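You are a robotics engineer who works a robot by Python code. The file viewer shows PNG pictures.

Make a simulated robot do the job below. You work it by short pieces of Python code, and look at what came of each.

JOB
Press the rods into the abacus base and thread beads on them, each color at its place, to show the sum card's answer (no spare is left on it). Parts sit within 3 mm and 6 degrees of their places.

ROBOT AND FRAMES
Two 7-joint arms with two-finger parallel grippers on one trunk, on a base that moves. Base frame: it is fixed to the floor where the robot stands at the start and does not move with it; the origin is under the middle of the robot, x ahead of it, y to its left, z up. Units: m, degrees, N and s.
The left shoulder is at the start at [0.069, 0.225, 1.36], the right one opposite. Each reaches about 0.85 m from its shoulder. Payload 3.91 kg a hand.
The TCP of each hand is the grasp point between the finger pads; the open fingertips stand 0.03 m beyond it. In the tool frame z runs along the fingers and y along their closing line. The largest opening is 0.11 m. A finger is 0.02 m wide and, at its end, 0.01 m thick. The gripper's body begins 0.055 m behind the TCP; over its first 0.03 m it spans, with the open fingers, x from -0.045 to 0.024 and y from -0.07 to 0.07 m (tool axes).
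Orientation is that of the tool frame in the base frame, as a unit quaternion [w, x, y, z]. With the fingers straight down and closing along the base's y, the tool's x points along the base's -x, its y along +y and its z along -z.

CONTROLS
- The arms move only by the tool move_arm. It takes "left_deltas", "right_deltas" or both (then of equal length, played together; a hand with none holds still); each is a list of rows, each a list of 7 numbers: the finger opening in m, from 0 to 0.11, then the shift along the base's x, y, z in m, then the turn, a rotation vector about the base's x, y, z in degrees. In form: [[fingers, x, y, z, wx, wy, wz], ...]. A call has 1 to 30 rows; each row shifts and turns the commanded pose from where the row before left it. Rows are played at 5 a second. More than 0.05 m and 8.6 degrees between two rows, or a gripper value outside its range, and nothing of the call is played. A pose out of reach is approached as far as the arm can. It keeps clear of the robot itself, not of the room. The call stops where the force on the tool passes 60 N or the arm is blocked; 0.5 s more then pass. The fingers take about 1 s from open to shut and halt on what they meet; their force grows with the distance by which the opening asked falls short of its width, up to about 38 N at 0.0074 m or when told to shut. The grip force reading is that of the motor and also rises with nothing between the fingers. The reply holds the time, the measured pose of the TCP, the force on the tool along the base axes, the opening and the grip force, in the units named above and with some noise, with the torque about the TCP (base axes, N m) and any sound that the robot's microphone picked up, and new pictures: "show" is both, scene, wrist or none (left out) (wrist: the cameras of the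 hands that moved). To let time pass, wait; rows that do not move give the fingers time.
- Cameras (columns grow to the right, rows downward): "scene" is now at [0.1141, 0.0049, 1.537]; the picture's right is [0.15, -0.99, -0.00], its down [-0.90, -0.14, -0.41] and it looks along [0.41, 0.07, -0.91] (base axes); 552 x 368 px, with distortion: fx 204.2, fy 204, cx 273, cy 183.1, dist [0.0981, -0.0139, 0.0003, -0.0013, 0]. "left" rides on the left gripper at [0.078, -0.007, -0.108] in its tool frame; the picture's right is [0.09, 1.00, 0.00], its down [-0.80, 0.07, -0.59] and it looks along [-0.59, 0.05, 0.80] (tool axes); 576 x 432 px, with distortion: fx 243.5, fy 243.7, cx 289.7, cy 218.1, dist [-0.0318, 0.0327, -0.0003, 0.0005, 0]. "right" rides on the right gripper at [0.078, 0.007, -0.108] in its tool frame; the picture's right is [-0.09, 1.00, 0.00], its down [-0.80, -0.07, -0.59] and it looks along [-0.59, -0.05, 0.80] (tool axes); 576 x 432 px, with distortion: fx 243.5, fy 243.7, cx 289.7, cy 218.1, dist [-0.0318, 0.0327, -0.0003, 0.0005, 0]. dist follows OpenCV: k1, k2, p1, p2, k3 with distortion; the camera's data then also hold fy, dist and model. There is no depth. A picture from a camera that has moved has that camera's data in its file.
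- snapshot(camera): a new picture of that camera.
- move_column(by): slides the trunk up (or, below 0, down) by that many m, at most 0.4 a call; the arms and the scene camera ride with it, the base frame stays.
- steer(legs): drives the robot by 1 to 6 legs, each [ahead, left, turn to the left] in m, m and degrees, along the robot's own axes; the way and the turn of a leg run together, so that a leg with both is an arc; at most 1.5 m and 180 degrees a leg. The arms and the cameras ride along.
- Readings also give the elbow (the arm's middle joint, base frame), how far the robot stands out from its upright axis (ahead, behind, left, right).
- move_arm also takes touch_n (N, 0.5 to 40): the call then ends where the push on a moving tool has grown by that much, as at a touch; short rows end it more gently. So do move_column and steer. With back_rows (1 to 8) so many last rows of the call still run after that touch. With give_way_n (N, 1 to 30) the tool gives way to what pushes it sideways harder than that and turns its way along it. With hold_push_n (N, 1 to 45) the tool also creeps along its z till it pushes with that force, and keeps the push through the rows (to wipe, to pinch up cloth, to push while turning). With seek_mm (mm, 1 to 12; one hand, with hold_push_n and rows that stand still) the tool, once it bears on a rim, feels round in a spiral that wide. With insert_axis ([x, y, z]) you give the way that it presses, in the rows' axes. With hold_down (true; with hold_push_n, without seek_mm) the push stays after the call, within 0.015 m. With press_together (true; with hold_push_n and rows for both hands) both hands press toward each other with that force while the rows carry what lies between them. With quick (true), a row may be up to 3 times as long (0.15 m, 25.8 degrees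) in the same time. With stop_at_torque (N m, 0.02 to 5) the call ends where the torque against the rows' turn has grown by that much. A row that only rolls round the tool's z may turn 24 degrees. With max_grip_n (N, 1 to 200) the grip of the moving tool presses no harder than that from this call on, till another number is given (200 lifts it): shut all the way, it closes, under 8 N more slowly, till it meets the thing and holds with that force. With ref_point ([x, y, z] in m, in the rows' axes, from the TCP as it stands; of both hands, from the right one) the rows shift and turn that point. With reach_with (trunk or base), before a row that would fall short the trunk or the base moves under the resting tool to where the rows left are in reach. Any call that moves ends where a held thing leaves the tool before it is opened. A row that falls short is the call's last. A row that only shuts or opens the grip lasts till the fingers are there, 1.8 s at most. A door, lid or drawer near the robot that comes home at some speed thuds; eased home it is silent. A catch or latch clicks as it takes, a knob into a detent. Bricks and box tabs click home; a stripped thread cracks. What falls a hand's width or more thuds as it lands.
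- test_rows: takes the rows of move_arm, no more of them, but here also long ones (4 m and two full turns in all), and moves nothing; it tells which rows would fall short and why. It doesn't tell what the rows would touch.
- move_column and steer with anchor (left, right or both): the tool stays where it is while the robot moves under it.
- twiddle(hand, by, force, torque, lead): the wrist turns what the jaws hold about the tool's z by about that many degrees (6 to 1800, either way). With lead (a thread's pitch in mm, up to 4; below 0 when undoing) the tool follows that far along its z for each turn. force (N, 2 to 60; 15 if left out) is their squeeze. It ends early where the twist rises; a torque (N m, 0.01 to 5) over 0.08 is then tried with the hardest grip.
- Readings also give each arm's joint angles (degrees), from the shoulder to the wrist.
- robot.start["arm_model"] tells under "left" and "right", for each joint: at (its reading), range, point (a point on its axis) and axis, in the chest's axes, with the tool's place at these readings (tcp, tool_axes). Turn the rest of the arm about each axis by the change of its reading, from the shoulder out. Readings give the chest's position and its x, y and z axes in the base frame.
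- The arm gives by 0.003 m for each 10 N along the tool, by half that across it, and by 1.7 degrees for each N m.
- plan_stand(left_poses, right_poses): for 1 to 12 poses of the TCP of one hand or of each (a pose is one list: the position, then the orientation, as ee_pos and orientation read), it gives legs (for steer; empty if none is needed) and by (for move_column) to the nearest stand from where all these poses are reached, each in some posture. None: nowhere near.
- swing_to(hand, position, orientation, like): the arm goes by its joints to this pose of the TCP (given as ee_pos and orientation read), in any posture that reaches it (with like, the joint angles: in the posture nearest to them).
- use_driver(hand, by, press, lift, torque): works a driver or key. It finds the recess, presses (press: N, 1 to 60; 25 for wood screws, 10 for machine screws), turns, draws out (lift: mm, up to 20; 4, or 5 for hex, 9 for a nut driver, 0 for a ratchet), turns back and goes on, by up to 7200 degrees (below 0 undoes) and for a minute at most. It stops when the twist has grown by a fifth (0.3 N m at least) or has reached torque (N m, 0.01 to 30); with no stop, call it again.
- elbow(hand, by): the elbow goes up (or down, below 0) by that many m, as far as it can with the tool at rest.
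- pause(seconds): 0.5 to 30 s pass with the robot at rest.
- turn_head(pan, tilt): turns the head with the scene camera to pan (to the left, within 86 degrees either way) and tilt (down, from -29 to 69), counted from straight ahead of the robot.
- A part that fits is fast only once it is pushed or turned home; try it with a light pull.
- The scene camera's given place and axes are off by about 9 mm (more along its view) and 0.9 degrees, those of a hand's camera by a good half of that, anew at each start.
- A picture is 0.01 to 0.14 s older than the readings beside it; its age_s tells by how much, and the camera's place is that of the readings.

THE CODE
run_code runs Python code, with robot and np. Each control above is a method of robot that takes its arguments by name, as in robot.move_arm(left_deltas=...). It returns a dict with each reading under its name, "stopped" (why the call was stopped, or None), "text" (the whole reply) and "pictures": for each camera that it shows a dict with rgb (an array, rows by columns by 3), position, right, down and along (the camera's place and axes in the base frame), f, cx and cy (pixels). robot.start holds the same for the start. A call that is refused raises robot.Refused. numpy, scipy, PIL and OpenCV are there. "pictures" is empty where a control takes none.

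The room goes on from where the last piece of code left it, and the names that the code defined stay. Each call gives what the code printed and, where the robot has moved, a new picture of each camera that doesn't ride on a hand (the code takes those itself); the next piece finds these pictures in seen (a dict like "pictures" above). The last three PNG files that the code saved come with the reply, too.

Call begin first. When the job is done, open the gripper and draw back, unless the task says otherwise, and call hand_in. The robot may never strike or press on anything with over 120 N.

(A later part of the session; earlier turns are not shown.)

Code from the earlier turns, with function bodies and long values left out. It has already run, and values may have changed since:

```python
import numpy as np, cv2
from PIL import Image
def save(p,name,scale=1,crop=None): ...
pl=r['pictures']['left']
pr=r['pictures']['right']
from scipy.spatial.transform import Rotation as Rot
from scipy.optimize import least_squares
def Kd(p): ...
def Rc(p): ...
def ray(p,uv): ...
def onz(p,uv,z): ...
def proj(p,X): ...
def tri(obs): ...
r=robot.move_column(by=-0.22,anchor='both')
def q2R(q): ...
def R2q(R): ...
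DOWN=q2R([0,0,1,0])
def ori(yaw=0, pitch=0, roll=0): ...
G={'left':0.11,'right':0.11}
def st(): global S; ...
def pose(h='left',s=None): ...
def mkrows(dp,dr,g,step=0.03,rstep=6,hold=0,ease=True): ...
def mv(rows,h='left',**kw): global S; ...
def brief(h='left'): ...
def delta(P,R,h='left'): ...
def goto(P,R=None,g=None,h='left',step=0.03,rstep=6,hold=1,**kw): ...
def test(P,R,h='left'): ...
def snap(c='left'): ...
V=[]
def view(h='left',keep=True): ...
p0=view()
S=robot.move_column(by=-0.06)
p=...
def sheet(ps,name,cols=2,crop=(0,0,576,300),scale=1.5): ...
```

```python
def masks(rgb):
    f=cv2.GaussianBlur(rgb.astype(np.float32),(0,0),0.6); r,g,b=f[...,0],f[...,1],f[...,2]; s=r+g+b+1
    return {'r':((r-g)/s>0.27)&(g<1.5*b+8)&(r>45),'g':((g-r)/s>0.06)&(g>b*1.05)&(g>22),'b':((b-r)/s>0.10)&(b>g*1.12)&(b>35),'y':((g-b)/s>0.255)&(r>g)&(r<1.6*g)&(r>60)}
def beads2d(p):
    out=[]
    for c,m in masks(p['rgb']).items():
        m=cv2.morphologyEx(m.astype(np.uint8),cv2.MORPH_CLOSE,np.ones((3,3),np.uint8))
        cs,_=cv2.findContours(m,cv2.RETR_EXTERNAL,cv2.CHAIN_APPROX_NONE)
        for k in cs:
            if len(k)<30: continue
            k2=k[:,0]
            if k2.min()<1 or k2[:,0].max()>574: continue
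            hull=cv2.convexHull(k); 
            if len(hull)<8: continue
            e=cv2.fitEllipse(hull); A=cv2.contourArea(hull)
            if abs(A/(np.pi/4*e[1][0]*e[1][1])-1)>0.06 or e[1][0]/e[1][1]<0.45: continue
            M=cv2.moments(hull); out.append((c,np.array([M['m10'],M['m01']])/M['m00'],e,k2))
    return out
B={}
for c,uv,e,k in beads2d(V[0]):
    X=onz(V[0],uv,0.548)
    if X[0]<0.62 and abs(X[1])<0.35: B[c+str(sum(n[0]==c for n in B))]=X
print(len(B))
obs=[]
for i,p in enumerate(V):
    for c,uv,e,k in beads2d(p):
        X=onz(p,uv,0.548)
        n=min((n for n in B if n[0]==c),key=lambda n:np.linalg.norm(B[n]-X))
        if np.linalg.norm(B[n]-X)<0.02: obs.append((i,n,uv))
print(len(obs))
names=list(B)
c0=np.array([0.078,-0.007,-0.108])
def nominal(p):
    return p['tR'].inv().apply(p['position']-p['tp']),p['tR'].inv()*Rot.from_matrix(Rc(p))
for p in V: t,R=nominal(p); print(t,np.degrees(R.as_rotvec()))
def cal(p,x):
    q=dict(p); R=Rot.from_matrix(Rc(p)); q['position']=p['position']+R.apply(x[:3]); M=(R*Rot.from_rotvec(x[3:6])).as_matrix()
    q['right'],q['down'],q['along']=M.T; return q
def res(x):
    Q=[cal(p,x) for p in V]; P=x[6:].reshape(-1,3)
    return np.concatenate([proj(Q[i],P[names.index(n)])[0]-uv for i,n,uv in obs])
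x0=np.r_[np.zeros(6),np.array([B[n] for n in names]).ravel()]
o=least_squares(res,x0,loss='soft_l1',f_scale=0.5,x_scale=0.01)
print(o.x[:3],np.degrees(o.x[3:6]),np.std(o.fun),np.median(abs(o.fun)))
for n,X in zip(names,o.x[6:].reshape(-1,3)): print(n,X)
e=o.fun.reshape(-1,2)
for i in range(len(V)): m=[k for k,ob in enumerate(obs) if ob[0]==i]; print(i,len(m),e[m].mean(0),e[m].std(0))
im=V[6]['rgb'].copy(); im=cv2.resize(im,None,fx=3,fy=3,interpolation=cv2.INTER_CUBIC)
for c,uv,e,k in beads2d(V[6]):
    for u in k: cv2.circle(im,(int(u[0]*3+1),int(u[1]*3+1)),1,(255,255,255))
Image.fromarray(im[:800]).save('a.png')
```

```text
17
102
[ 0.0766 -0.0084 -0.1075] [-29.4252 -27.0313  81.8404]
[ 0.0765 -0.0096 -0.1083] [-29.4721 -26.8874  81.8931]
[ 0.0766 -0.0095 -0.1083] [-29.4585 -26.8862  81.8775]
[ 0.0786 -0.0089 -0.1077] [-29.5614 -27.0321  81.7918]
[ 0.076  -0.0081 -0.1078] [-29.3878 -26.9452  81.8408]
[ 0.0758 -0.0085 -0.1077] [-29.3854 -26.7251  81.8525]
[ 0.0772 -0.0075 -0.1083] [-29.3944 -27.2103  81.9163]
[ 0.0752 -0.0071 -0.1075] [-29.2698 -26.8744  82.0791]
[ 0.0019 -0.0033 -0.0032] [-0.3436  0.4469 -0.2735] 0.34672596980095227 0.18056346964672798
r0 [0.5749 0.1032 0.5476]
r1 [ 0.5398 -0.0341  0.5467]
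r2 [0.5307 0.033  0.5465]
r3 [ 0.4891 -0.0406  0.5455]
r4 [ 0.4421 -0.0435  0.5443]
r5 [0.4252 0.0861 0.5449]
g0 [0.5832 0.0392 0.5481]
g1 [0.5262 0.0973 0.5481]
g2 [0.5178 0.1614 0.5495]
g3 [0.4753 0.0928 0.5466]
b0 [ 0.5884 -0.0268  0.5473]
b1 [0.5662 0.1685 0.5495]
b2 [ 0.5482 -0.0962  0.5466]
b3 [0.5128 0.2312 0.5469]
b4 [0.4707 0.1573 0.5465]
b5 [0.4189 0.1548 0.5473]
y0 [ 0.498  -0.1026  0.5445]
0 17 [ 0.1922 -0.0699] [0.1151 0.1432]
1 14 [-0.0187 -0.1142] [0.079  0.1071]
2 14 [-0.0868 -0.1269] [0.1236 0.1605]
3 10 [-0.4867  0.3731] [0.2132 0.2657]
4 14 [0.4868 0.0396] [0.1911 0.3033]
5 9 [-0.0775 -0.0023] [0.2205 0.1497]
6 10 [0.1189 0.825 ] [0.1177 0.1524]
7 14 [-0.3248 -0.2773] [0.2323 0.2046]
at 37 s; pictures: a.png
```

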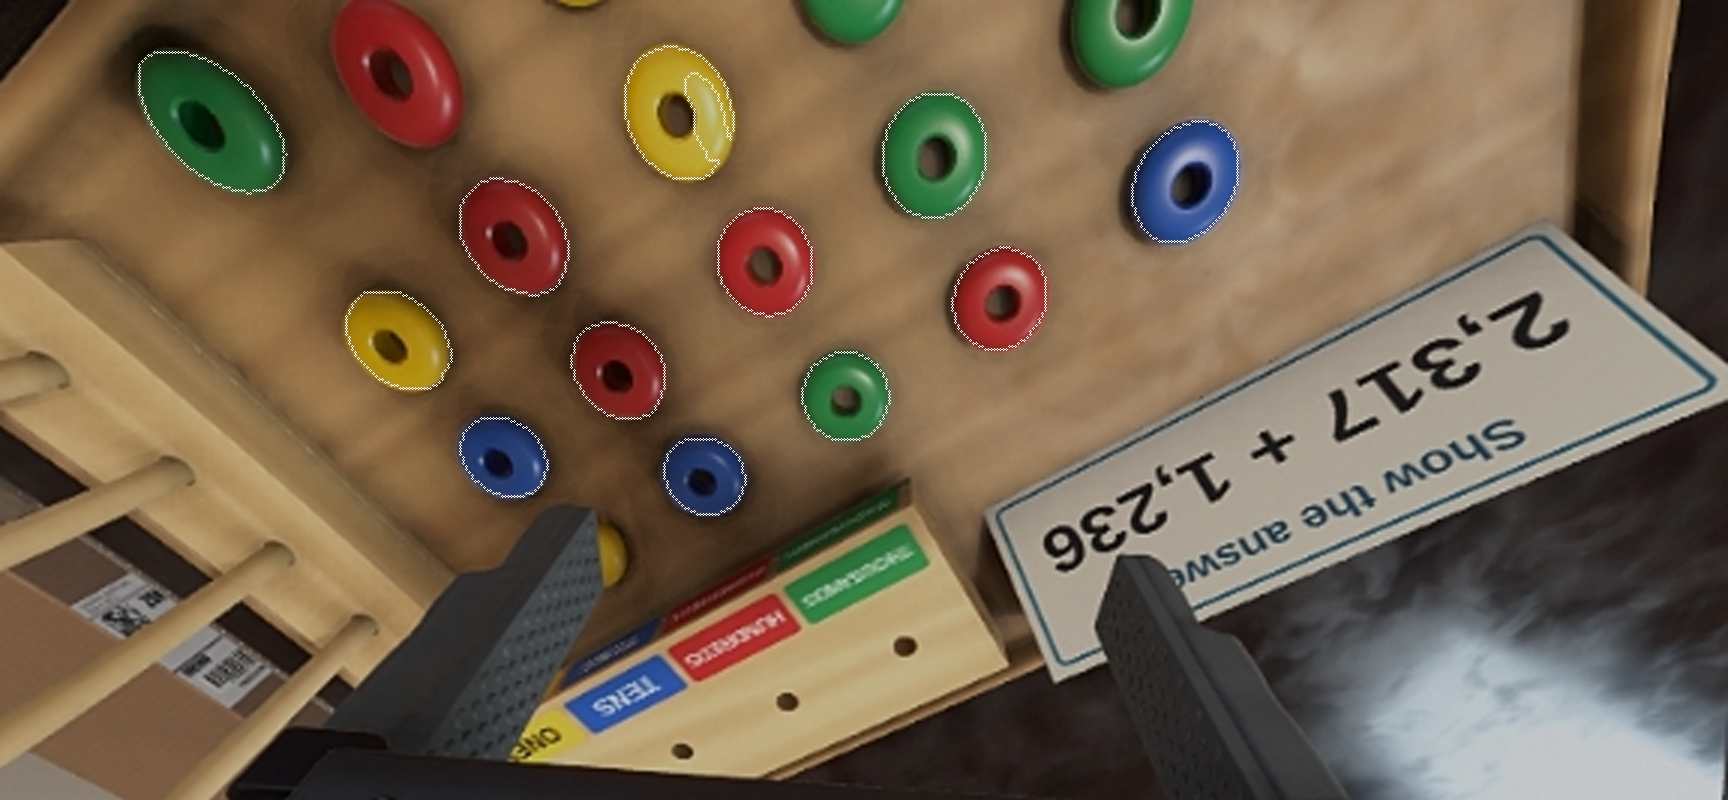

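```python
xa=o.x.copy()
Rn=Rot.from_matrix(np.array([[0.09,1,0],[-0.8,0.07,-0.59],[-0.59,0.05,0.8]]).T)
def cal2(p,x):
    q=dict(p); q['position']=p['tp']+p['tR'].apply(c0+x[:3]); M=(p['tR']*Rn*Rot.from_rotvec(x[3:6])).as_matrix()
    q['right'],q['down'],q['along']=M.T; return q
def res2(x):
    Q=[cal2(p,x) for p in V]; P=x[6:].reshape(-1,3)
    return np.concatenate([proj(Q[i],P[names.index(n)])[0]-uv for i,n,uv in obs])
o2=least_squares(res2,x0,loss='soft_l1',f_scale=0.5,x_scale=0.01)
print(o2.x[:3],np.degrees(o2.x[3:6]),np.std(o2.fun),np.median(abs(o2.fun)))
for n,X in zip(names,o2.x[6:].reshape(-1,3)): print(n,X)
e=o2.fun.reshape(-1,2)
for i in range(len(V)): m=[k for k,ob in enumerate(obs) if ob[0]==i]; print(i,len(m),e[m].mean(0),e[m].std(0))
for i in range(5):
    p=view(keep=False); print(p['tp'],S['left_orientation'],p['position'],p['along'],S['chest position'],S['robot x, y, heading'])
```

```text
[ 0.0034  0.0048 -0.0013] [-0.2506 -0.0164 -0.4368] 0.34996068685662607 0.2152828102996125
r0 [0.5754 0.1055 0.5452]
r1 [ 0.5398 -0.0326  0.5456]
r2 [0.5307 0.0349 0.5451]
r3 [ 0.4888 -0.0392  0.5446]
r4 [ 0.4411 -0.0422  0.545 ]
r5 [0.4246 0.0878 0.5453]
g0 [0.5836 0.0409 0.5465]
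g1 [0.5264 0.0994 0.5462]
g2 [0.5181 0.164  0.5467]
g3 [0.4747 0.0944 0.5468]
b0 [ 0.5888 -0.0254  0.546 ]
b1 [0.5669 0.1712 0.5465]
b2 [ 0.5482 -0.095   0.5453]
b3 [0.512  0.2313 0.5476]
b4 [0.4701 0.1584 0.5472]
b5 [0.4185 0.1566 0.547 ]
y0 [ 0.4977 -0.1016  0.5435]
0 17 [0.0725 0.1473] [0.149  0.1306]
1 14 [-0.3726 -0.1848] [0.2626 0.1279]
2 14 [-0.3855 -0.3318] [0.3011 0.1399]
3 10 [-0.2935  0.1343] [0.1912 0.1631]
4 14 [0.6816 0.1669] [0.15   0.1879]
5 9 [0.1859 0.023 ] [0.1196 0.1819]
6 10 [-0.1347  0.3085] [0.1044 0.1797]
7 14 [ 0.1874 -0.2036] [0.2513 0.3204]
[0.5494 0.0352 0.7099] [-0.048, 0.122, 0.991, -0.002] [0.4823 0.0452 0.824 ] [ 0.507  -0.088  -0.8575] [0.0284, -0.2168, 1.1675] [0.0405, -0.1971, 0.3]
[0.5476 0.0342 0.7109] [-0.048, 0.122, 0.991, -0.002] [0.4816 0.0452 0.8239] [ 0.5059 -0.0897 -0.858 ] [0.0282, -0.2183, 1.1683] [0.0373, -0.1944, 0.4]
[0.5455 0.0355 0.7098] [-0.048, 0.121, 0.991, -0.002] [0.4807 0.0471 0.8245] [ 0.5057 -0.0875 -0.8582] [0.0273, -0.2169, 1.1685] [0.04, -0.1987, 0.5]
[0.5482 0.0347 0.7102] [-0.048, 0.121, 0.991, -0.002] [0.4819 0.0453 0.8248] [ 0.5062 -0.0884 -0.8578] [0.0284, -0.216, 1.1681] [0.0365, -0.1939, 0.4]
[0.549  0.0354 0.7102] [-0.048, 0.122, 0.991, -0.002] [0.4833 0.0451 0.8236] [ 0.5066 -0.0898 -0.8575] [0.0289, -0.2171, 1.1687] [0.037, -0.1936, 0.3]
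at 40 s; pictures: scene
```

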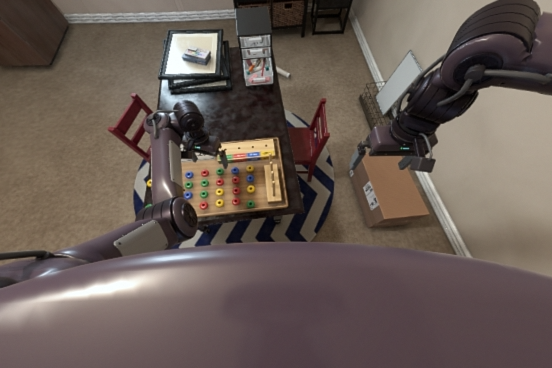

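```python
rec=[]
for i in range(14):
    p=view(keep=False); d=beads2d(p); d=sorted([x for x in d if x[0]=='r'],key=lambda x:x[1][0])
    rec.append(np.r_[p['tp'],p['position'],np.mean([x[1] for x in d],0),len(d)]); print(rec[-1],S['left_joint angles'])
rec=np.array(rec); print(rec.mean(0),rec.std(0))
```

```text
[  0.5471   0.0346   0.7092   0.4822   0.0455   0.8246 252.1311 115.4926   5.    ] [28.3, -1.4, 21.4, 60.3, -78.5, -102.8, 46.5]
[  0.5476   0.0362   0.7094   0.4819   0.046    0.8247 252.0562 116.1458   5.    ] [28.3, -1.4, 21.2, 60.2, -78.4, -102.8, 46.6]
[  0.5477   0.0357   0.71     0.482    0.046    0.8242 251.9113 114.6613   5.    ] [28.3, -1.4, 21.3, 60.2, -78.4, -102.8, 46.6]
[  0.548    0.0354   0.7099   0.4823   0.0459   0.824  252.0115 114.2633   5.    ] [28.3, -1.4, 21.4, 60.3, -78.5, -102.7, 46.5]
[  0.5464   0.0344   0.7102   0.4808   0.0459   0.8229 252.0785 115.9052   5.    ] [28.3, -1.4, 21.3, 60.3, -78.4, -102.8, 46.6]
[  0.5466   0.0344   0.7104   0.481    0.0458   0.8231 252.0717 115.9437   5.    ] [28.3, -1.4, 21.2, 60.2, -78.4, -102.8, 46.6]
[  0.5494   0.036    0.7102   0.4825   0.0463   0.8246 251.9174 114.4528   5.    ] [28.3, -1.4, 21.3, 60.2, -78.4, -102.8, 46.5]
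[  0.5493   0.0358   0.71     0.4824   0.0462   0.8245 252.0899 114.3856   5.    ] [28.3, -1.4, 21.4, 60.3, -78.5, -102.7, 46.5]
[  0.5457   0.0359   0.709    0.4808   0.0448   0.8237 252.116  116.1331   5.    ] [28.3, -1.4, 21.3, 60.2, -78.4, -102.8, 46.6]
[  0.5465   0.0344   0.7091   0.4819   0.0467   0.8234 252.0323 115.704    5.    ] [28.3, -1.4, 21.2, 60.2, -78.4, -102.8, 46.6]
[  0.5479   0.0358   0.7081   0.4828   0.0469   0.8244 251.8912 114.2113   5.    ] [28.3, -1.4, 21.3, 60.2, -78.5, -102.7, 46.5]
[  0.5471   0.0341   0.7087   0.4819   0.0454   0.8237 252.0818 114.724    5.    ] [28.3, -1.4, 21.4, 60.3, -78.5, -102.7, 46.5]
[  0.5462   0.037    0.7091   0.4802   0.0454   0.8242 252.0769 116.232    5.    ] [28.3, -1.4, 21.3, 60.2, -78.4, -102.8, 46.6]
[  0.5476   0.035    0.7102   0.4826   0.0457   0.8246 252.0018 115.3082   5.    ] [28.3, -1.4, 21.3, 60.2, -78.4, -102.8, 46.6]
[  0.5474   0.0353   0.7095   0.4818   0.0459   0.824  252.0334 115.2545   5.    ] [0.001  0.0008 0.0007 0.0008 0.0005 0.0006 0.0746 0.7456 0.    ]
at 47 s; pictures: scene
```

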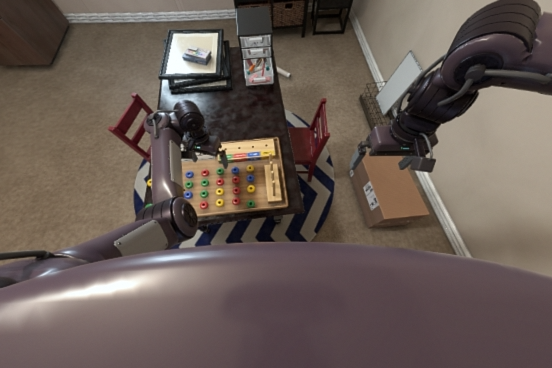

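```python
goto([0.55,0.03,0.74],ori(0,5)); brief()
S=robot.elbow(hand='left',by=0.15); print(S['text'])
rec=[]
for i in range(14):
    p=view(keep=False); d=beads2d(p); d=sorted([x for x in d if x[0]=='r'],key=lambda x:x[1][0])
    rec.append(np.r_[p['tp'],p['position'],np.mean([x[1] for x in d],0),len(d)]); print(rec[-1],S['left_joint angles'])
rec=np.array(rec); print(rec.mean(0),rec.std(0))
```

```text
left t 48.9 p [0.5526 0.0308 0.7392] z [ 0.0819  0.0018 -0.9966] F [0.2, 1.4, 0.5] T [0.0, 0.0, 0.01] w 0.1097 gf 0.1 q [19.9, -3.2, 18.8, 78.6, -69.1, -97.7, 51.3]
clock: 49.9
left_ee_pos: [0.552, 0.0303, 0.74]
left_orientation: [0.041, 0.003, 0.999, 0.001]
left_contact_force: [-0.3, -0.1, -1.0]
left_torque: [0.0, 0.01, 0.04]
left_grip_width: 0.1097
left_finger_force: 0.2
left_joint angles: [21.7, -3.0, 20.1, 75.9, -77.7, -98.1, 58.8]
left_elbow: [0.2355, 0.0181, 0.8979]
left hand out of reach, approached as far as the arm can: row 1
right_ee_pos: [0.4178, -0.4691, 0.9001]
right_orientation: [0.001, 0.002, 1.0, 0.001]
right_contact_force: [0.4, -0.3, -0.3]
right_torque: [0.02, 0.02, 0.03]
right_grip_width: 0.1099
right_finger_force: 0.0
right_joint angles: [103.9, 62.8, -107.4, 122.4, -83.4, 2.7, 149.3]
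right_elbow: [0.2627, -0.6816, 1.1996]
trunk travel left (down, up): [-0.662, 0.278]
robot x, y, heading: [0.0405, -0.2013, 0.1]
stands out: [0.554, 0.268, 0.344, 0.573]
chest position: [0.0277, -0.2175, 1.1697]
chest axes: [[0.9999, 0.0046, 0.01], [-0.0048, 0.9999, 0.0156], [-0.0099, -0.0156, 0.9998]]
head pan, tilt: [-0.1, 64.9]
[  0.5515   0.0317   0.739    0.4652   0.0232   0.8395 272.3486  87.1401   4.    ] [21.7, -3.0, 20.0, 75.9, -77.6, -98.1, 58.8]
[  0.5537   0.0306   0.7388   0.4661   0.0238   0.8398 272.4837  85.6711   4.    ] [21.7, -3.0, 20.1, 75.9, -77.6, -98.1, 58.8]
[  0.5542   0.0302   0.7387   0.4666   0.0236   0.8396 272.8851  85.1857   4.    ] [21.7, -3.0, 20.2, 75.9, -77.6, -98.1, 58.7]
[  0.551    0.0313   0.7393   0.4653   0.0226   0.8395 272.6794  86.6903   4.    ] [21.7, -3.0, 20.1, 75.9, -77.6, -98.1, 58.8]
[  0.5508   0.0314   0.7394   0.4652   0.0225   0.8397 272.4754  86.997    4.    ] [21.7, -3.1, 20.0, 75.9, -77.6, -98.1, 58.8]
[  0.5523   0.0313   0.7389   0.467    0.0227   0.8405 272.6377  85.4742   4.    ] [21.7, -3.0, 20.1, 75.9, -77.6, -98.1, 58.8]
[  0.5523   0.031    0.7388   0.467    0.0226   0.8404 272.8919  85.3544   4.    ] [21.7, -3.0, 20.2, 75.9, -77.7, -98.1, 58.7]
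[  0.5517   0.0307   0.7386   0.4644   0.0224   0.8404 272.522   86.9579   4.    ] [21.7, -3.0, 20.1, 75.9, -77.6, -98.1, 58.8]
[  0.5522   0.0307   0.7387   0.4649   0.0223   0.8406 272.4711  86.7262   4.    ] [21.8, -3.1, 20.0, 75.9, -77.6, -98.1, 58.8]
[  0.5531   0.0297   0.74     0.4664   0.0231   0.8392 272.6906  85.2789   4.    ] [21.7, -3.0, 20.1, 75.9, -77.6, -98.1, 58.8]
[  0.5527   0.0295   0.7398   0.466    0.023    0.8391 272.9269  85.5558   4.    ] [21.7, -3.0, 20.2, 75.9, -77.7, -98.1, 58.7]
[  0.55     0.0317   0.7398   0.4654   0.0234   0.8404 272.4401  87.1544   4.    ] [21.7, -3.0, 20.1, 75.9, -77.6, -98.1, 58.8]
[  0.5529   0.0314   0.7399   0.466    0.0236   0.8399 272.5745  86.449    4.    ] [21.8, -3.0, 20.0, 75.9, -77.6, -98.1, 58.8]
[  0.5531   0.0311   0.7399   0.467    0.0235   0.8414 272.7911  85.1752   4.    ] [21.7, -3.0, 20.1, 75.9, -77.6, -98.1, 58.7]
[  0.5522   0.0309   0.7393   0.4659   0.023    0.84   272.6299  86.1293   4.    ] [0.0011 0.0007 0.0005 0.0008 0.0005 0.0006 0.1802 0.7736 0.    ]
at 57 s; pictures: scene
```

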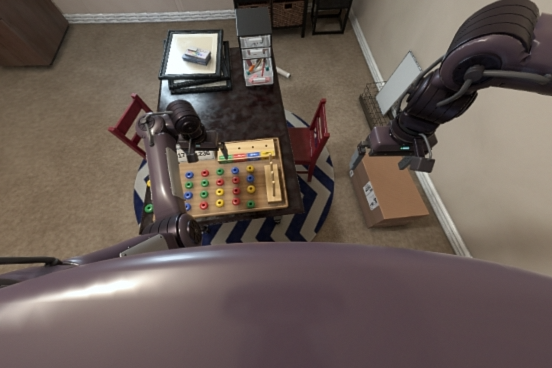

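```python
S=robot.pause(seconds=15)
def sway(n=40):
    ps=[]
    for i in range(n):
        r=robot.snapshot(camera='left'); ps.append((r['taken'],r['pictures']['left']))
    out=[]
    g0=cv2.cvtColor(ps[0][1]['rgb'][10:160,150:430],cv2.COLOR_RGB2GRAY).astype(np.float32)
    for t,p in ps:
        g=cv2.cvtColor(p['rgb'][10:160,150:430],cv2.COLOR_RGB2GRAY).astype(np.float32)
        _,W=cv2.findTransformECC(g0,g,np.eye(2,3,dtype=np.float32),cv2.MOTION_TRANSLATION)
        out.append((t,W[:,2],p['position'],p['along']))
    return out
out=sway()
for x in out: print(*x)
```

```text
[ 0. -0.] [0.4659 0.023  0.8395] [ 0.6568  0.0531 -0.7521]
 [-0.0025  0.0021] [0.4659 0.023  0.8395] [ 0.6568  0.0531 -0.7521]
 [-0.0016  0.0029] [0.4659 0.023  0.8395] [ 0.6568  0.0531 -0.7521]
 [-0.0049 -0.    ] [0.4659 0.023  0.8395] [ 0.6568  0.0531 -0.7521]
 [-0.0042  0.0005] [0.4659 0.023  0.8395] [ 0.6568  0.0531 -0.7521]
 [-0.0047 -0.    ] [0.4659 0.023  0.8395] [ 0.6568  0.0531 -0.7521]
 [-0.0051  0.0016] [0.4659 0.023  0.8395] [ 0.6568  0.0531 -0.7521]
 [-0.0026  0.002 ] [0.4659 0.023  0.8395] [ 0.6568  0.0531 -0.7521]
 [-0.0055  0.0042] [0.4659 0.023  0.8395] [ 0.6568  0.0531 -0.7521]
 [-0.0029  0.0013] [0.4659 0.023  0.8395] [ 0.6568  0.0531 -0.7521]
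 [-0.0013  0.0034] [0.4659 0.023  0.8395] [ 0.6568  0.0531 -0.7521]
 [-0.0074  0.0026] [0.4659 0.023  0.8395] [ 0.6568  0.0531 -0.7521]
 [-0.0053  0.0016] [0.4659 0.023  0.8395] [ 0.6568  0.0531 -0.7521]
 [-0.0058  0.0005] [0.4659 0.023  0.8395] [ 0.6568  0.0531 -0.7521]
 [-0.0051  0.001 ] [0.4659 0.023  0.8395] [ 0.6568  0.0531 -0.7521]
 [-0.0054  0.0052] [0.4659 0.023  0.8395] [ 0.6568  0.0531 -0.7521]
 [-0.0028  0.0034] [0.4659 0.023  0.8395] [ 0.6568  0.0531 -0.7521]
 [-0.0001  0.0011] [0.4659 0.023  0.8395] [ 0.6568  0.0531 -0.7521]
 [-0.0051 -0.001 ] [0.4659 0.023  0.8395] [ 0.6568  0.0531 -0.7521]
 [-0.0017  0.0013] [0.4659 0.023  0.8395] [ 0.6568  0.0531 -0.7521]
 [-0.0023 -0.0001] [0.4659 0.023  0.8395] [ 0.6568  0.0531 -0.7521]
 [-0.0023  0.0008] [0.4659 0.023  0.8395] [ 0.6568  0.0531 -0.7521]
 [-0.002   0.0013] [0.4659 0.023  0.8395] [ 0.6568  0.0531 -0.7521]
 [-0.0036  0.0028] [0.4659 0.023  0.8395] [ 0.6568  0.0531 -0.7521]
 [-0.0044  0.0027] [0.4659 0.023  0.8395] [ 0.6568  0.0531 -0.7521]
 [-0.003   0.0002] [0.4659 0.023  0.8395] [ 0.6568  0.0531 -0.7521]
 [-0.005   0.0031] [0.4659 0.023  0.8395] [ 0.6568  0.0531 -0.7521]
 [-0.007   0.0042] [0.4659 0.023  0.8395] [ 0.6568  0.0531 -0.7521]
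 [-0.002   0.0008] [0.4659 0.023  0.8395] [ 0.6568  0.0531 -0.7521]
 [-0.0018 -0.0002] [0.4659 0.023  0.8395] [ 0.6568  0.0531 -0.7521]
 [-0.006   0.0023] [0.4659 0.023  0.8395] [ 0.6568  0.0531 -0.7521]
 [-0.005   0.0027] [0.4659 0.023  0.8395] [ 0.6568  0.0531 -0.7521]
 [-0.0038  0.0026] [0.4659 0.023  0.8395] [ 0.6568  0.0531 -0.7521]
 [-0.003   0.0053] [0.4659 0.023  0.8395] [ 0.6568  0.0531 -0.7521]
 [-0.0071 -0.0009] [0.4659 0.023  0.8395] [ 0.6568  0.0531 -0.7521]
 [-0.0012 -0.0003] [0.4659 0.023  0.8395] [ 0.6568  0.0531 -0.7521]
 [-0.0033  0.0033] [0.4659 0.023  0.8395] [ 0.6568  0.0531 -0.7521]
 [-0.003  -0.0007] [0.4659 0.023  0.8395] [ 0.6568  0.0531 -0.7521]
 [-0.0047  0.001 ] [0.4659 0.023  0.8395] [ 0.6568  0.0531 -0.7521]
 [-0.003   0.0012] [0.4659 0.023  0.8395] [ 0.6568  0.0531 -0.7521]
at 72 s; pictures: scene
```

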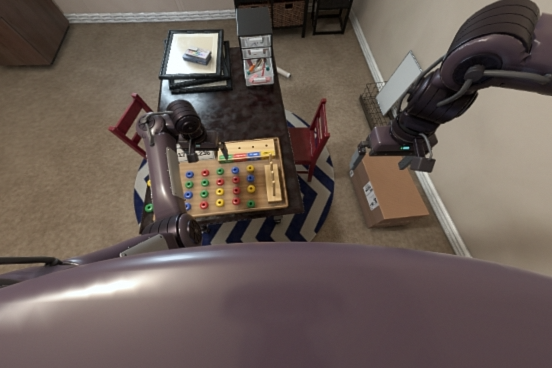

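```python
def sway(n=14,box=(150,10,430,160)):
    ps=[];ss=[]
    for i in range(n): ps.append(view(keep=False)); ss.append(S)
    cr=lambda p:cv2.cvtColor(p['rgb'][box[1]:box[3],box[0]:box[2]],cv2.COLOR_RGB2GRAY).astype(np.float32)
    g0=cr(ps[0])
    for p,s in zip(ps,ss):
        _,W=cv2.findTransformECC(g0,cr(p),np.eye(2,3,dtype=np.float32),cv2.MOTION_TRANSLATION)
        print(s['clock'],W[:,2],p['tp'],s['left_joint angles'],s['chest axes'][0],s['right_joint angles'][:4])
sway()
```

```text
72.5 [-0.  0.] [0.5532 0.0311 0.7388] [21.7, -3.0, 20.1, 75.9, -77.6, -98.1, 58.7] [0.9999, 0.0042, 0.0099] [103.9, 62.7, -107.4, 122.4]
73.0 [0.0795 0.5373] [0.5524 0.031  0.7387] [21.7, -3.0, 20.2, 75.9, -77.6, -98.1, 58.7] [0.9999, 0.0041, 0.01] [103.9, 62.7, -107.4, 122.4]
73.5 [-0.5462  2.0451] [0.5518 0.0321 0.739 ] [21.7, -3.0, 20.0, 75.9, -77.6, -98.1, 58.8] [0.9999, 0.0061, 0.0104] [103.9, 62.8, -107.4, 122.3]
74.0 [-0.3399  1.019 ] [0.5522 0.0305 0.74  ] [21.8, -3.0, 20.0, 75.9, -77.6, -98.1, 58.8] [0.9999, 0.0056, 0.0101] [103.8, 62.8, -107.4, 122.3]
74.5 [ 0.0331 -0.0203] [0.5526 0.0307 0.7394] [21.7, -3.0, 20.1, 75.9, -77.6, -98.1, 58.7] [0.9999, 0.004, 0.0099] [103.9, 62.7, -107.4, 122.4]
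75.0 [-0.0459  0.8596] [0.5512 0.031  0.739 ] [21.7, -3.0, 20.1, 75.9, -77.6, -98.1, 58.7] [0.9999, 0.0044, 0.01] [103.9, 62.7, -107.4, 122.4]
75.6 [-0.5142  2.0198] [0.5505 0.0312 0.7393] [21.7, -3.0, 20.0, 75.9, -77.6, -98.1, 58.8] [0.9999, 0.0063, 0.0104] [103.9, 62.8, -107.4, 122.3]
76.1 [-0.3218  0.6951] [0.5515 0.031  0.7384] [21.7, -3.0, 20.1, 75.9, -77.6, -98.1, 58.8] [0.9999, 0.0052, 0.01] [103.8, 62.8, -107.4, 122.3]
76.6 [ 0.0494 -0.0026] [0.552  0.0308 0.7383] [21.7, -3.0, 20.2, 75.9, -77.6, -98.1, 58.7] [0.9999, 0.0039, 0.0099] [103.9, 62.7, -107.4, 122.4]
77.1 [-0.2242  1.3484] [0.5512 0.0307 0.738 ] [21.7, -3.0, 20.1, 75.9, -77.6, -98.1, 58.7] [0.9999, 0.0049, 0.0101] [103.9, 62.8, -107.4, 122.4]
77.6 [-0.5321  1.9368] [0.5508 0.0308 0.7381] [21.7, -3.1, 20.0, 75.9, -77.6, -98.1, 58.8] [0.9999, 0.0064, 0.0103] [103.9, 62.8, -107.4, 122.3]
78.1 [-0.2713  0.4186] [0.5513 0.031  0.7396] [21.7, -3.0, 20.1, 75.9, -77.6, -98.1, 58.8] [0.9999, 0.0049, 0.01] [103.9, 62.8, -107.4, 122.3]
78.6 [0.1153 0.0888] [0.5515 0.0307 0.7395] [21.7, -3.0, 20.2, 75.9, -77.7, -98.1, 58.7] [0.9999, 0.0038, 0.0099] [103.9, 62.7, -107.4, 122.4]
79.1 [-0.3359  1.656 ] [0.5523 0.0318 0.7392] [21.7, -3.0, 20.1, 75.9, -77.6, -98.1, 58.8] [0.9999, 0.0053, 0.0102] [103.9, 62.8, -107.4, 122.4]
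at 79 s; pictures: scene
```

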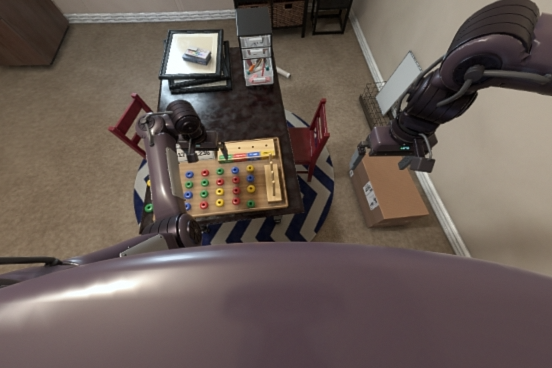

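```python
AM=robot.start['arm_model']
def fk(q,h='left',s=None):
    s=s or S; m=AM[h]; R=Rot.identity(); t=np.zeros(3); pts=[]
    for i in range(7):
        a=np.array(m['axis'][i]); a=a/np.linalg.norm(a); p=np.array(m['point'][i]); pts.append(R.apply(p)+t)
        Ri=Rot.from_rotvec(a*np.radians(q[i]-m['at'][i])); t=R.apply(p-Ri.apply(p))+t; R=R*Ri
    P=R.apply(m['tcp'])+t; Rt=R*Rot.from_matrix(np.array(m['tool_axes']).T)
    C=Rot.from_matrix(np.array(s['chest axes']).T); c=np.array(s['chest position'])
    return C.apply(P)+c,C*Rt,C.apply(pts)+c
print(fk(S['left_joint angles'])[0],pose()[0],fk(S['right_joint angles'],'right')[0],pose('right')[0])
goto([0.45,-0.47,0.82],ori(0,45),h='right'); brief('right')
S=robot.pause(seconds=3)
sway(10)
```

```text
[0.551  0.0346 0.7376] [0.5523 0.0318 0.7392] [ 0.4175 -0.465   0.8996] [ 0.4171 -0.4686  0.899 ]
right t 81.4 p [ 0.45   -0.4716  0.8207] z [ 0.7106  0.0014 -0.7036] F [-0.2, -0.3, 0.5] T [-0.02, -0.01, 0.01] w 0.1099 gf 0.1 q [83.9, 81.5, -129.3, 133.0, -0.5, -50.4, 95.8]
84.9 [-0.  0.] [0.5509 0.031  0.739 ] [22.0, -3.2, 20.3, 75.7, -78.0, -98.4, 59.0] [0.9999, 0.0051, 0.011] [83.9, 81.4, -129.4, 133.0]
85.4 [-0.1479  0.2319] [0.551  0.0311 0.7391] [22.0, -3.2, 20.3, 75.7, -77.9, -98.4, 59.0] [0.9999, 0.006, 0.0111] [83.9, 81.5, -129.4, 132.9]
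85.9 [ 0.2873 -1.3464] [0.5523 0.0307 0.7396] [22.0, -3.2, 20.3, 75.7, -78.0, -98.4, 59.0] [0.9999, 0.0044, 0.0108] [83.9, 81.4, -129.4, 133.0]
86.4 [ 0.3551 -1.2549] [0.5521 0.0306 0.7395] [22.0, -3.2, 20.4, 75.7, -78.0, -98.4, 58.9] [0.9999, 0.0037, 0.0108] [83.9, 81.4, -129.4, 133.0]
86.9 [-0.1859  0.4531] [0.5506 0.0307 0.7394] [22.0, -3.2, 20.3, 75.7, -78.0, -98.4, 59.0] [0.9999, 0.0056, 0.0112] [83.9, 81.5, -129.4, 133.0]
87.4 [-0.1129 -0.2074] [0.5514 0.029  0.7385] [22.0, -3.2, 20.3, 75.7, -77.9, -98.4, 59.0] [0.9999, 0.0058, 0.0111] [83.9, 81.5, -129.4, 132.9]
87.9 [ 0.3771 -1.5246] [0.552  0.0301 0.7402] [22.0, -3.2, 20.4, 75.7, -78.0, -98.4, 58.9] [0.9999, 0.0041, 0.0108] [83.9, 81.4, -129.4, 133.0]
88.4 [ 0.3107 -0.8714] [0.552  0.0315 0.7398] [21.9, -3.2, 20.4, 75.7, -78.0, -98.4, 58.9] [0.9999, 0.004, 0.0109] [83.9, 81.4, -129.4, 133.0]
89.0 [-0.1682  0.4565] [0.5506 0.0295 0.7389] [22.0, -3.2, 20.3, 75.7, -77.9, -98.4, 59.0] [0.9999, 0.0057, 0.0112] [83.9, 81.5, -129.4, 132.9]
89.5 [ 0.0188 -0.6269] [0.552  0.0316 0.7402] [22.0, -3.2, 20.3, 75.7, -78.0, -98.4, 59.0] [0.9999, 0.0053, 0.011] [83.9, 81.5, -129.4, 132.9]
at 89 s; pictures: scene
```

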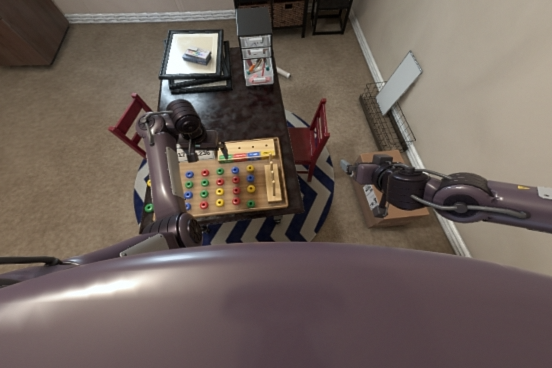

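```python
pts=[onz(pl,np.array(u)/2,0) for u in [(260,0),(215,55),(190,105),(718,0),(790,95),(838,190),(848,290),(825,400)]]+[onz(pr,np.array(u)/2,0) for u in [(540,5),(470,85),(420,200),(410,300)]]
pts=np.array(pts)[:,:2]; print(pts)
c=least_squares(lambda x:np.linalg.norm(pts-x[:2],axis=1)-x[2],[0.9,0,0.7]); print(c.x,c.fun)
print(onz(pl,(245,2),0.1),onz(pl,(245,2),0.2))
save(pl,'a.png',4,(150,0,400,60))
```

```text
[[ 0.286  -0.3143]
 [ 0.358  -0.4046]
 [ 0.428  -0.4696]
 [ 0.2188  0.3669]
 [ 0.3208  0.5161]
 [ 0.4502  0.6532]
 [ 0.628   0.7494]
 [ 0.8905  0.8059]
 [ 0.2532 -0.2714]
 [ 0.3383 -0.3977]
 [ 0.4982 -0.5266]
 [ 0.6814 -0.5996]]
[0.8816 0.0823 0.717 ] [-0.0015 -0.0021 -0.0026  0.0043 -0.008  -0.0015 -0.0034  0.0066  0.0041  0.0079  0.0025 -0.0063]
[0.2611 0.0398 0.1   ] [0.2688 0.0541 0.2   ]
at 89 s; pictures: a.png
```

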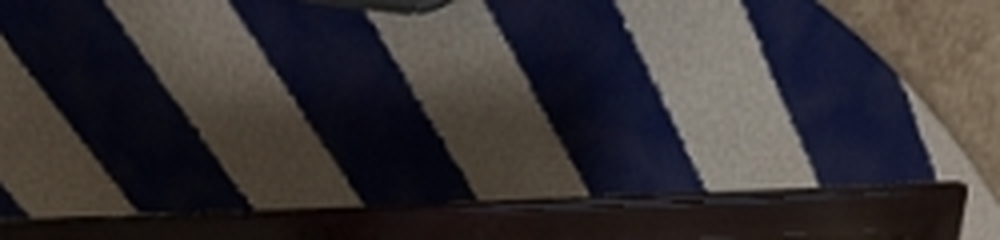

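```python
def ik(P,R,q0,h='left',s=None,fix=None,w=0.002):
    rg=np.array(AM[h]['range'],float)
    def f(q):
        p,Rt,pts=fk(q,h,s); r=np.r_[(p-P)*1000,np.degrees((Rt*R.inv()).as_rotvec())*3,(q-q0)*w]
        if fix is not None: r=np.r_[r,(q[fix[0]]-fix[1])*0.3]
        return r
    o=least_squares(f,np.clip(q0,rg[:,0]+2.1,rg[:,1]-2.1),bounds=(rg[:,0]+2,rg[:,1]-2),max_nfev=60)
    return o.x,np.linalg.norm(o.fun[:6])
for nm,P,R in [('rod',[0.45,-0.195,0.68],ori()),('rodup',[0.45,-0.195,0.76],ori()),('hole',[0.70,-0.16,0.70],ori()),('hole20',[0.70,-0.16,0.72],ori(0,20)),('hole45',[0.68,-0.16,0.74],ori(0,45)),('bead',[0.43,0.0,0.57],ori()),('bead45',[0.41,0.0,0.56],ori(0,45)),('beadfar',[0.57,0.17,0.57],ori())]:
    for q2 in (0,25,50):
        q,e=ik(np.array(P),R,np.array([30,q2,-q2,80,-q2,-60,q2*2.]),fix=(1,q2)); print(nm,q2,np.round(q),round(e,1),fk(q)[2][3])
```

```text
rod 0 [  5.  -4. -32.  86.   8. -92.  24.] 0.1 [ 0.1396 -0.0127  0.8758]
rod 25 [  5.  -3. -32.  86.   8. -92.  25.] 0.7 [ 0.1396 -0.0118  0.8757]
rod 50 [ 55.  14. -86.  75. -75. -30. 146.] 1.2 [0.3415 0.0669 1.0078]
rodup 0 [  10.   -0.  -40.   96.   28. -106.   12.] 0.0 [0.1662 0.0038 0.88  ]
rodup 25 [  22.    4.  -57.   90.   69. -113.  -14.] 0.5 [0.2211 0.0236 0.8991]
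rodup 50 [ 67.  16. -89.  87. -82. -20. 159.] 1.1 [0.368  0.0781 1.063 ]
hole 0 [ 60. -14.  -8.   7.  -1. -64.  17.] 19.9 [ 0.358  -0.0617  1.0459]
hole 25 [ 60. -14.  -8.   7.  -2. -64.  18.] 19.9 [ 0.358  -0.0609  1.0453]
hole 50 [ 60. -14.  -8.   8.  -3. -64.  19.] 19.9 [ 0.3579 -0.06    1.0446]
hole20 0 [ 55.  -1. -49.  32. -42. -49.  77.] 0.0 [ 0.3495 -0.0025  1.0119]
hole20 25 [ 55.  -0. -52.  32. -43. -47.  80.] 1.1 [ 0.3515 -0.0006  1.0149]
hole20 50 [ 56.   0. -53.  33. -44. -46.  82.] 2.1 [0.3521 0.0016 1.0157]
hole45 0 [ 23.  -0. -35.  68.  18. -49.  20.] 0.0 [0.2298 0.0053 0.9032]
hole45 25 [ 54.  19. -83.  68. -18. -48.  97.] 0.2 [0.333  0.0952 1.0071]
hole45 50 [ 54.  19. -83.  69. -18. -48.  97.] 0.8 [0.3329 0.0961 1.0075]
bead 0 [ -6.  -0.  -3.  81.  -2. -75.   4.] 0.0 [0.0876 0.0155 0.8716]
bead 25 [ 10.  25. -29.  73. -56. -56.  79.] 0.0 [0.1623 0.1343 0.9053]
bead 50 [ 42.  37. -85.  74. -53. -27. 115.] 0.4 [0.2647 0.1822 0.9901]
bead45 0 [-28.  -0.  -4.  86.   3. -14.   1.] 0.0 [-0.0229  0.0143  0.8958]
bead45 25 [-20.  25. -34.  85.  21. -19.  30.] 0.0 [0.0212 0.1324 0.9064]
bead45 50 [ 19.  43. -95.  84.  37. -35.  71.] 0.2 [0.1703 0.2067 0.9547]
beadfar 0 [ 40.   5.  31.  22.  29. -56. -52.] 0.2 [0.3019 0.0511 0.9568]
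beadfar 25 [ 42.  19. -13.  13. -36. -48.  25.] 0.2 [0.3036 0.1088 0.9775]
beadfar 50 [ 42.  19. -14.  14. -37. -48.  27.] 1.2 [0.3025 0.1103 0.977 ]
at 89 s; pictures: none, as the robot has not moved
```

```python
goto([0.55,0.03,0.78],ori(0,15))
P=np.array([0.55,-0.03,0.78]);R=ori(0,20)
q,e=ik(P,R,np.array([10,5,-15,85,0,-80,10.]),fix=(4,0)); print(q,e)
S=robot.swing_to(hand='left',position=list(P),orientation=R2q(R),like=[float(x) for x in q]); brief()
S=robot.pause(seconds=3)
sway(10)
```

```text
[  3.7871   1.5438  -8.2931 102.6276  -0.     -86.8941   8.3381] 3.529223936812534e-05
left t 94.5 p [ 0.5492 -0.0302  0.779 ] z [ 0.3389 -0.0009 -0.9408] F [-0.6, 0.2, -0.4] T [0.02, 0.02, -0.03] w 0.1097 gf 0.1 q [3.9, 1.1, -5.5, 102.2, -9.4, -86.8, 15.3]
98.0 [ 0. -0.] [ 0.5495 -0.0302  0.779 ] [4.0, 1.1, -5.5, 102.2, -9.4, -86.8, 15.3] [0.9999, 0.0049, 0.0116] [83.8, 81.1, -129.4, 132.8]
98.5 [-0.0153 -0.0117] [ 0.5496 -0.0302  0.779 ] [3.9, 1.1, -5.5, 102.2, -9.4, -86.8, 15.3] [0.9999, 0.0049, 0.0116] [83.8, 81.1, -129.4, 132.8]
99.0 [ 0.0061 -0.0543] [ 0.5496 -0.0302  0.779 ] [3.9, 1.1, -5.5, 102.2, -9.4, -86.8, 15.3] [0.9999, 0.0048, 0.0116] [83.8, 81.1, -129.4, 132.8]
99.6 [ 0.0858 -0.0308] [ 0.5496 -0.0303  0.779 ] [3.9, 1.1, -5.5, 102.2, -9.4, -86.8, 15.3] [0.9999, 0.0047, 0.0116] [83.8, 81.1, -129.4, 132.8]
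100.1 [ 0.1021 -0.0026] [ 0.5496 -0.0303  0.779 ] [3.9, 1.1, -5.5, 102.2, -9.4, -86.8, 15.3] [0.9999, 0.0046, 0.0116] [83.8, 81.1, -129.4, 132.8]
100.6 [ 0.1048 -0.0056] [ 0.5496 -0.0303  0.779 ] [3.9, 1.1, -5.5, 102.2, -9.4, -86.8, 15.3] [0.9999, 0.0047, 0.0116] [83.8, 81.1, -129.4, 132.8]
101.1 [0.0913 0.0319] [ 0.5495 -0.0303  0.779 ] [3.9, 1.1, -5.5, 102.2, -9.4, -86.8, 15.3] [0.9999, 0.0048, 0.0116] [83.8, 81.1, -129.4, 132.8]
101.6 [0.0598 0.0147] [ 0.5495 -0.0303  0.779 ] [3.9, 1.1, -5.5, 102.2, -9.4, -86.8, 15.3] [0.9999, 0.0048, 0.0116] [83.8, 81.1, -129.4, 132.8]
102.1 [ 0.0187 -0.0072] [ 0.5495 -0.0302  0.779 ] [3.9, 1.1, -5.5, 102.2, -9.4, -86.8, 15.3] [0.9999, 0.0049, 0.0116] [83.8, 81.1, -129.4, 132.8]
102.6 [ 0.0131 -0.0389] [ 0.5496 -0.0302  0.779 ] [3.9, 1.1, -5.5, 102.2, -9.4, -86.8, 15.3] [0.9999, 0.0048, 0.0116] [83.8, 81.1, -129.4, 132.8]
at 103 s; pictures: scene
```

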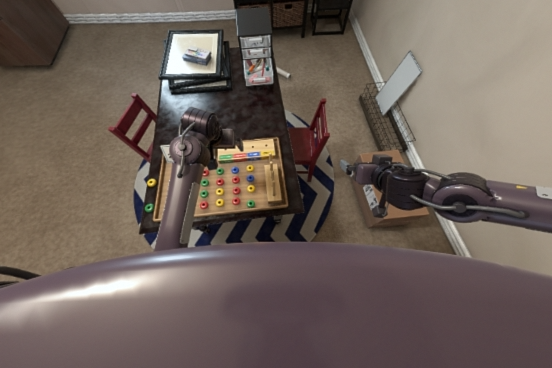

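```python
Vold=V; V=[]
def view(h='left',keep=True,n=3,wait=0.8):
    global S
    S=robot.pause(seconds=wait); ps=[snap(h) for i in range(n)]; p=ps[0]
    p['rgb']=np.mean([x['rgb'] for x in ps],0).round().astype(np.uint8)
    p['tp'],p['tR']=pose(h); p['w']=S[h+'_grip_width']; p['q']=S[h+'_joint angles']
    if keep: V.append(p)
    return p
view()
for P,yaw,pit in [([0.50,-0.02,0.70],0,10),([0.48,0.04,0.68],-35,15),([0.50,-0.07,0.73],35,15),([0.46,-0.01,0.66],0,35),([0.58,-0.03,0.66],0,10),([0.62,-0.03,0.68],-30,15),([0.62,-0.08,0.72],30,20),([0.62,-0.06,0.64],0,35),([0.66,-0.06,0.66],0,15)]:
    goto(P,ori(yaw,pit)); p=view(); brief(); print('   ',nominal(p)[0])
sheet(V[:6],'a.png');sheet(V[6:],'b.png')
```

```text
left t 105.7 p [ 0.5008 -0.0204  0.702 ] z [ 0.1753  0.002  -0.9845] F [-0.2, -0.2, -1.0] T [0.0, 0.0, 0.03] w 0.1097 gf 0.1 q [-1.8, 0.8, -3.9, 96.8, -10.1, -85.5, 13.9]
    [ 0.0782 -0.0081 -0.1067]
left t 109.1 p [0.4803 0.0416 0.6802] z [ 0.2108 -0.1483 -0.9662] F [0.1, -0.2, 0.9] T [0.03, 0.0, 0.02] w 0.1097 gf 0.1 q [-2.2, -9.1, 23.6, 95.1, -39.5, -80.6, -20.4]
    [ 0.0779 -0.0085 -0.1078]
left t 113.7 p [ 0.499  -0.0709  0.7271] z [ 0.2189  0.1485 -0.9644] F [-0.7, 0.5, 0.6] T [-0.04, 0.02, -0.03] w 0.1097 gf 0.0 q [5.2, 12.2, -31.2, 98.7, 18.7, -90.7, 47.9]
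    [ 0.0783 -0.0067 -0.1077]
left t 117.4 p [ 0.4597 -0.0107  0.6607] z [ 0.5707  0.0126 -0.821 ] F [0.7, -0.1, -1.1] T [0.03, 0.02, -0.01] w 0.1097 gf 0.1 q [-13.4, 32.3, -29.2, 104.1, 3.7, -48.8, 40.0]
    [ 0.0776 -0.0076 -0.1062]
left t 120.6 p [ 0.5807 -0.0296  0.6606] z [ 0.1773 -0.006  -0.9841] F [0.2, -0.4, 0.1] T [-0.01, -0.02, -0.01] w 0.1097 gf 0.1 q [17.2, 5.5, -8.5, 69.3, -29.6, -73.9, 36.3]
    [ 0.0766 -0.0087 -0.1068]
left t 123.3 p [ 0.6206 -0.0299  0.6804] z [ 0.2235 -0.1249 -0.9667] F [0.4, -0.3, 0.1] T [-0.01, 0.01, -0.03] w 0.1097 gf 0.1 q [25.2, 7.5, -6.3, 60.9, -44.9, -65.8, 17.9]
    [ 0.0771 -0.0073 -0.1071]
left t 127.3 p [ 0.6196 -0.0789  0.7196] z [ 0.3018  0.1679 -0.9385] F [0.4, -0.5, -0.3] T [-0.04, 0.04, 0.02] w 0.1097 gf 0.2 q [22.9, 6.0, -27.9, 73.7, -1.1, -79.8, 56.5]
    [ 0.0775 -0.0084 -0.1077]
left t 130.5 p [ 0.618  -0.062   0.6393] z [ 0.5723  0.0013 -0.82  ] F [-0.5, -1.0, 0.3] T [-0.02, -0.02, 0.01] w 0.1097 gf 0.2 q [19.4, 19.1, -40.7, 69.8, -6.8, -45.4, 49.0]
    [ 0.0786 -0.0068 -0.1084]
left t 132.8 p [ 0.6596 -0.0577  0.6614] z [ 0.2598 -0.0022 -0.9657] F [-0.2, 0.4, 0.2] T [-0.02, 0.01, -0.01] w 0.1097 gf 0.1 q [35.0, 6.2, -22.6, 46.9, -29.3, -60.2, 45.4]
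    [ 0.0774 -0.0087 -0.1063]
at 133 s; pictures: scene, a.png, b.png
```

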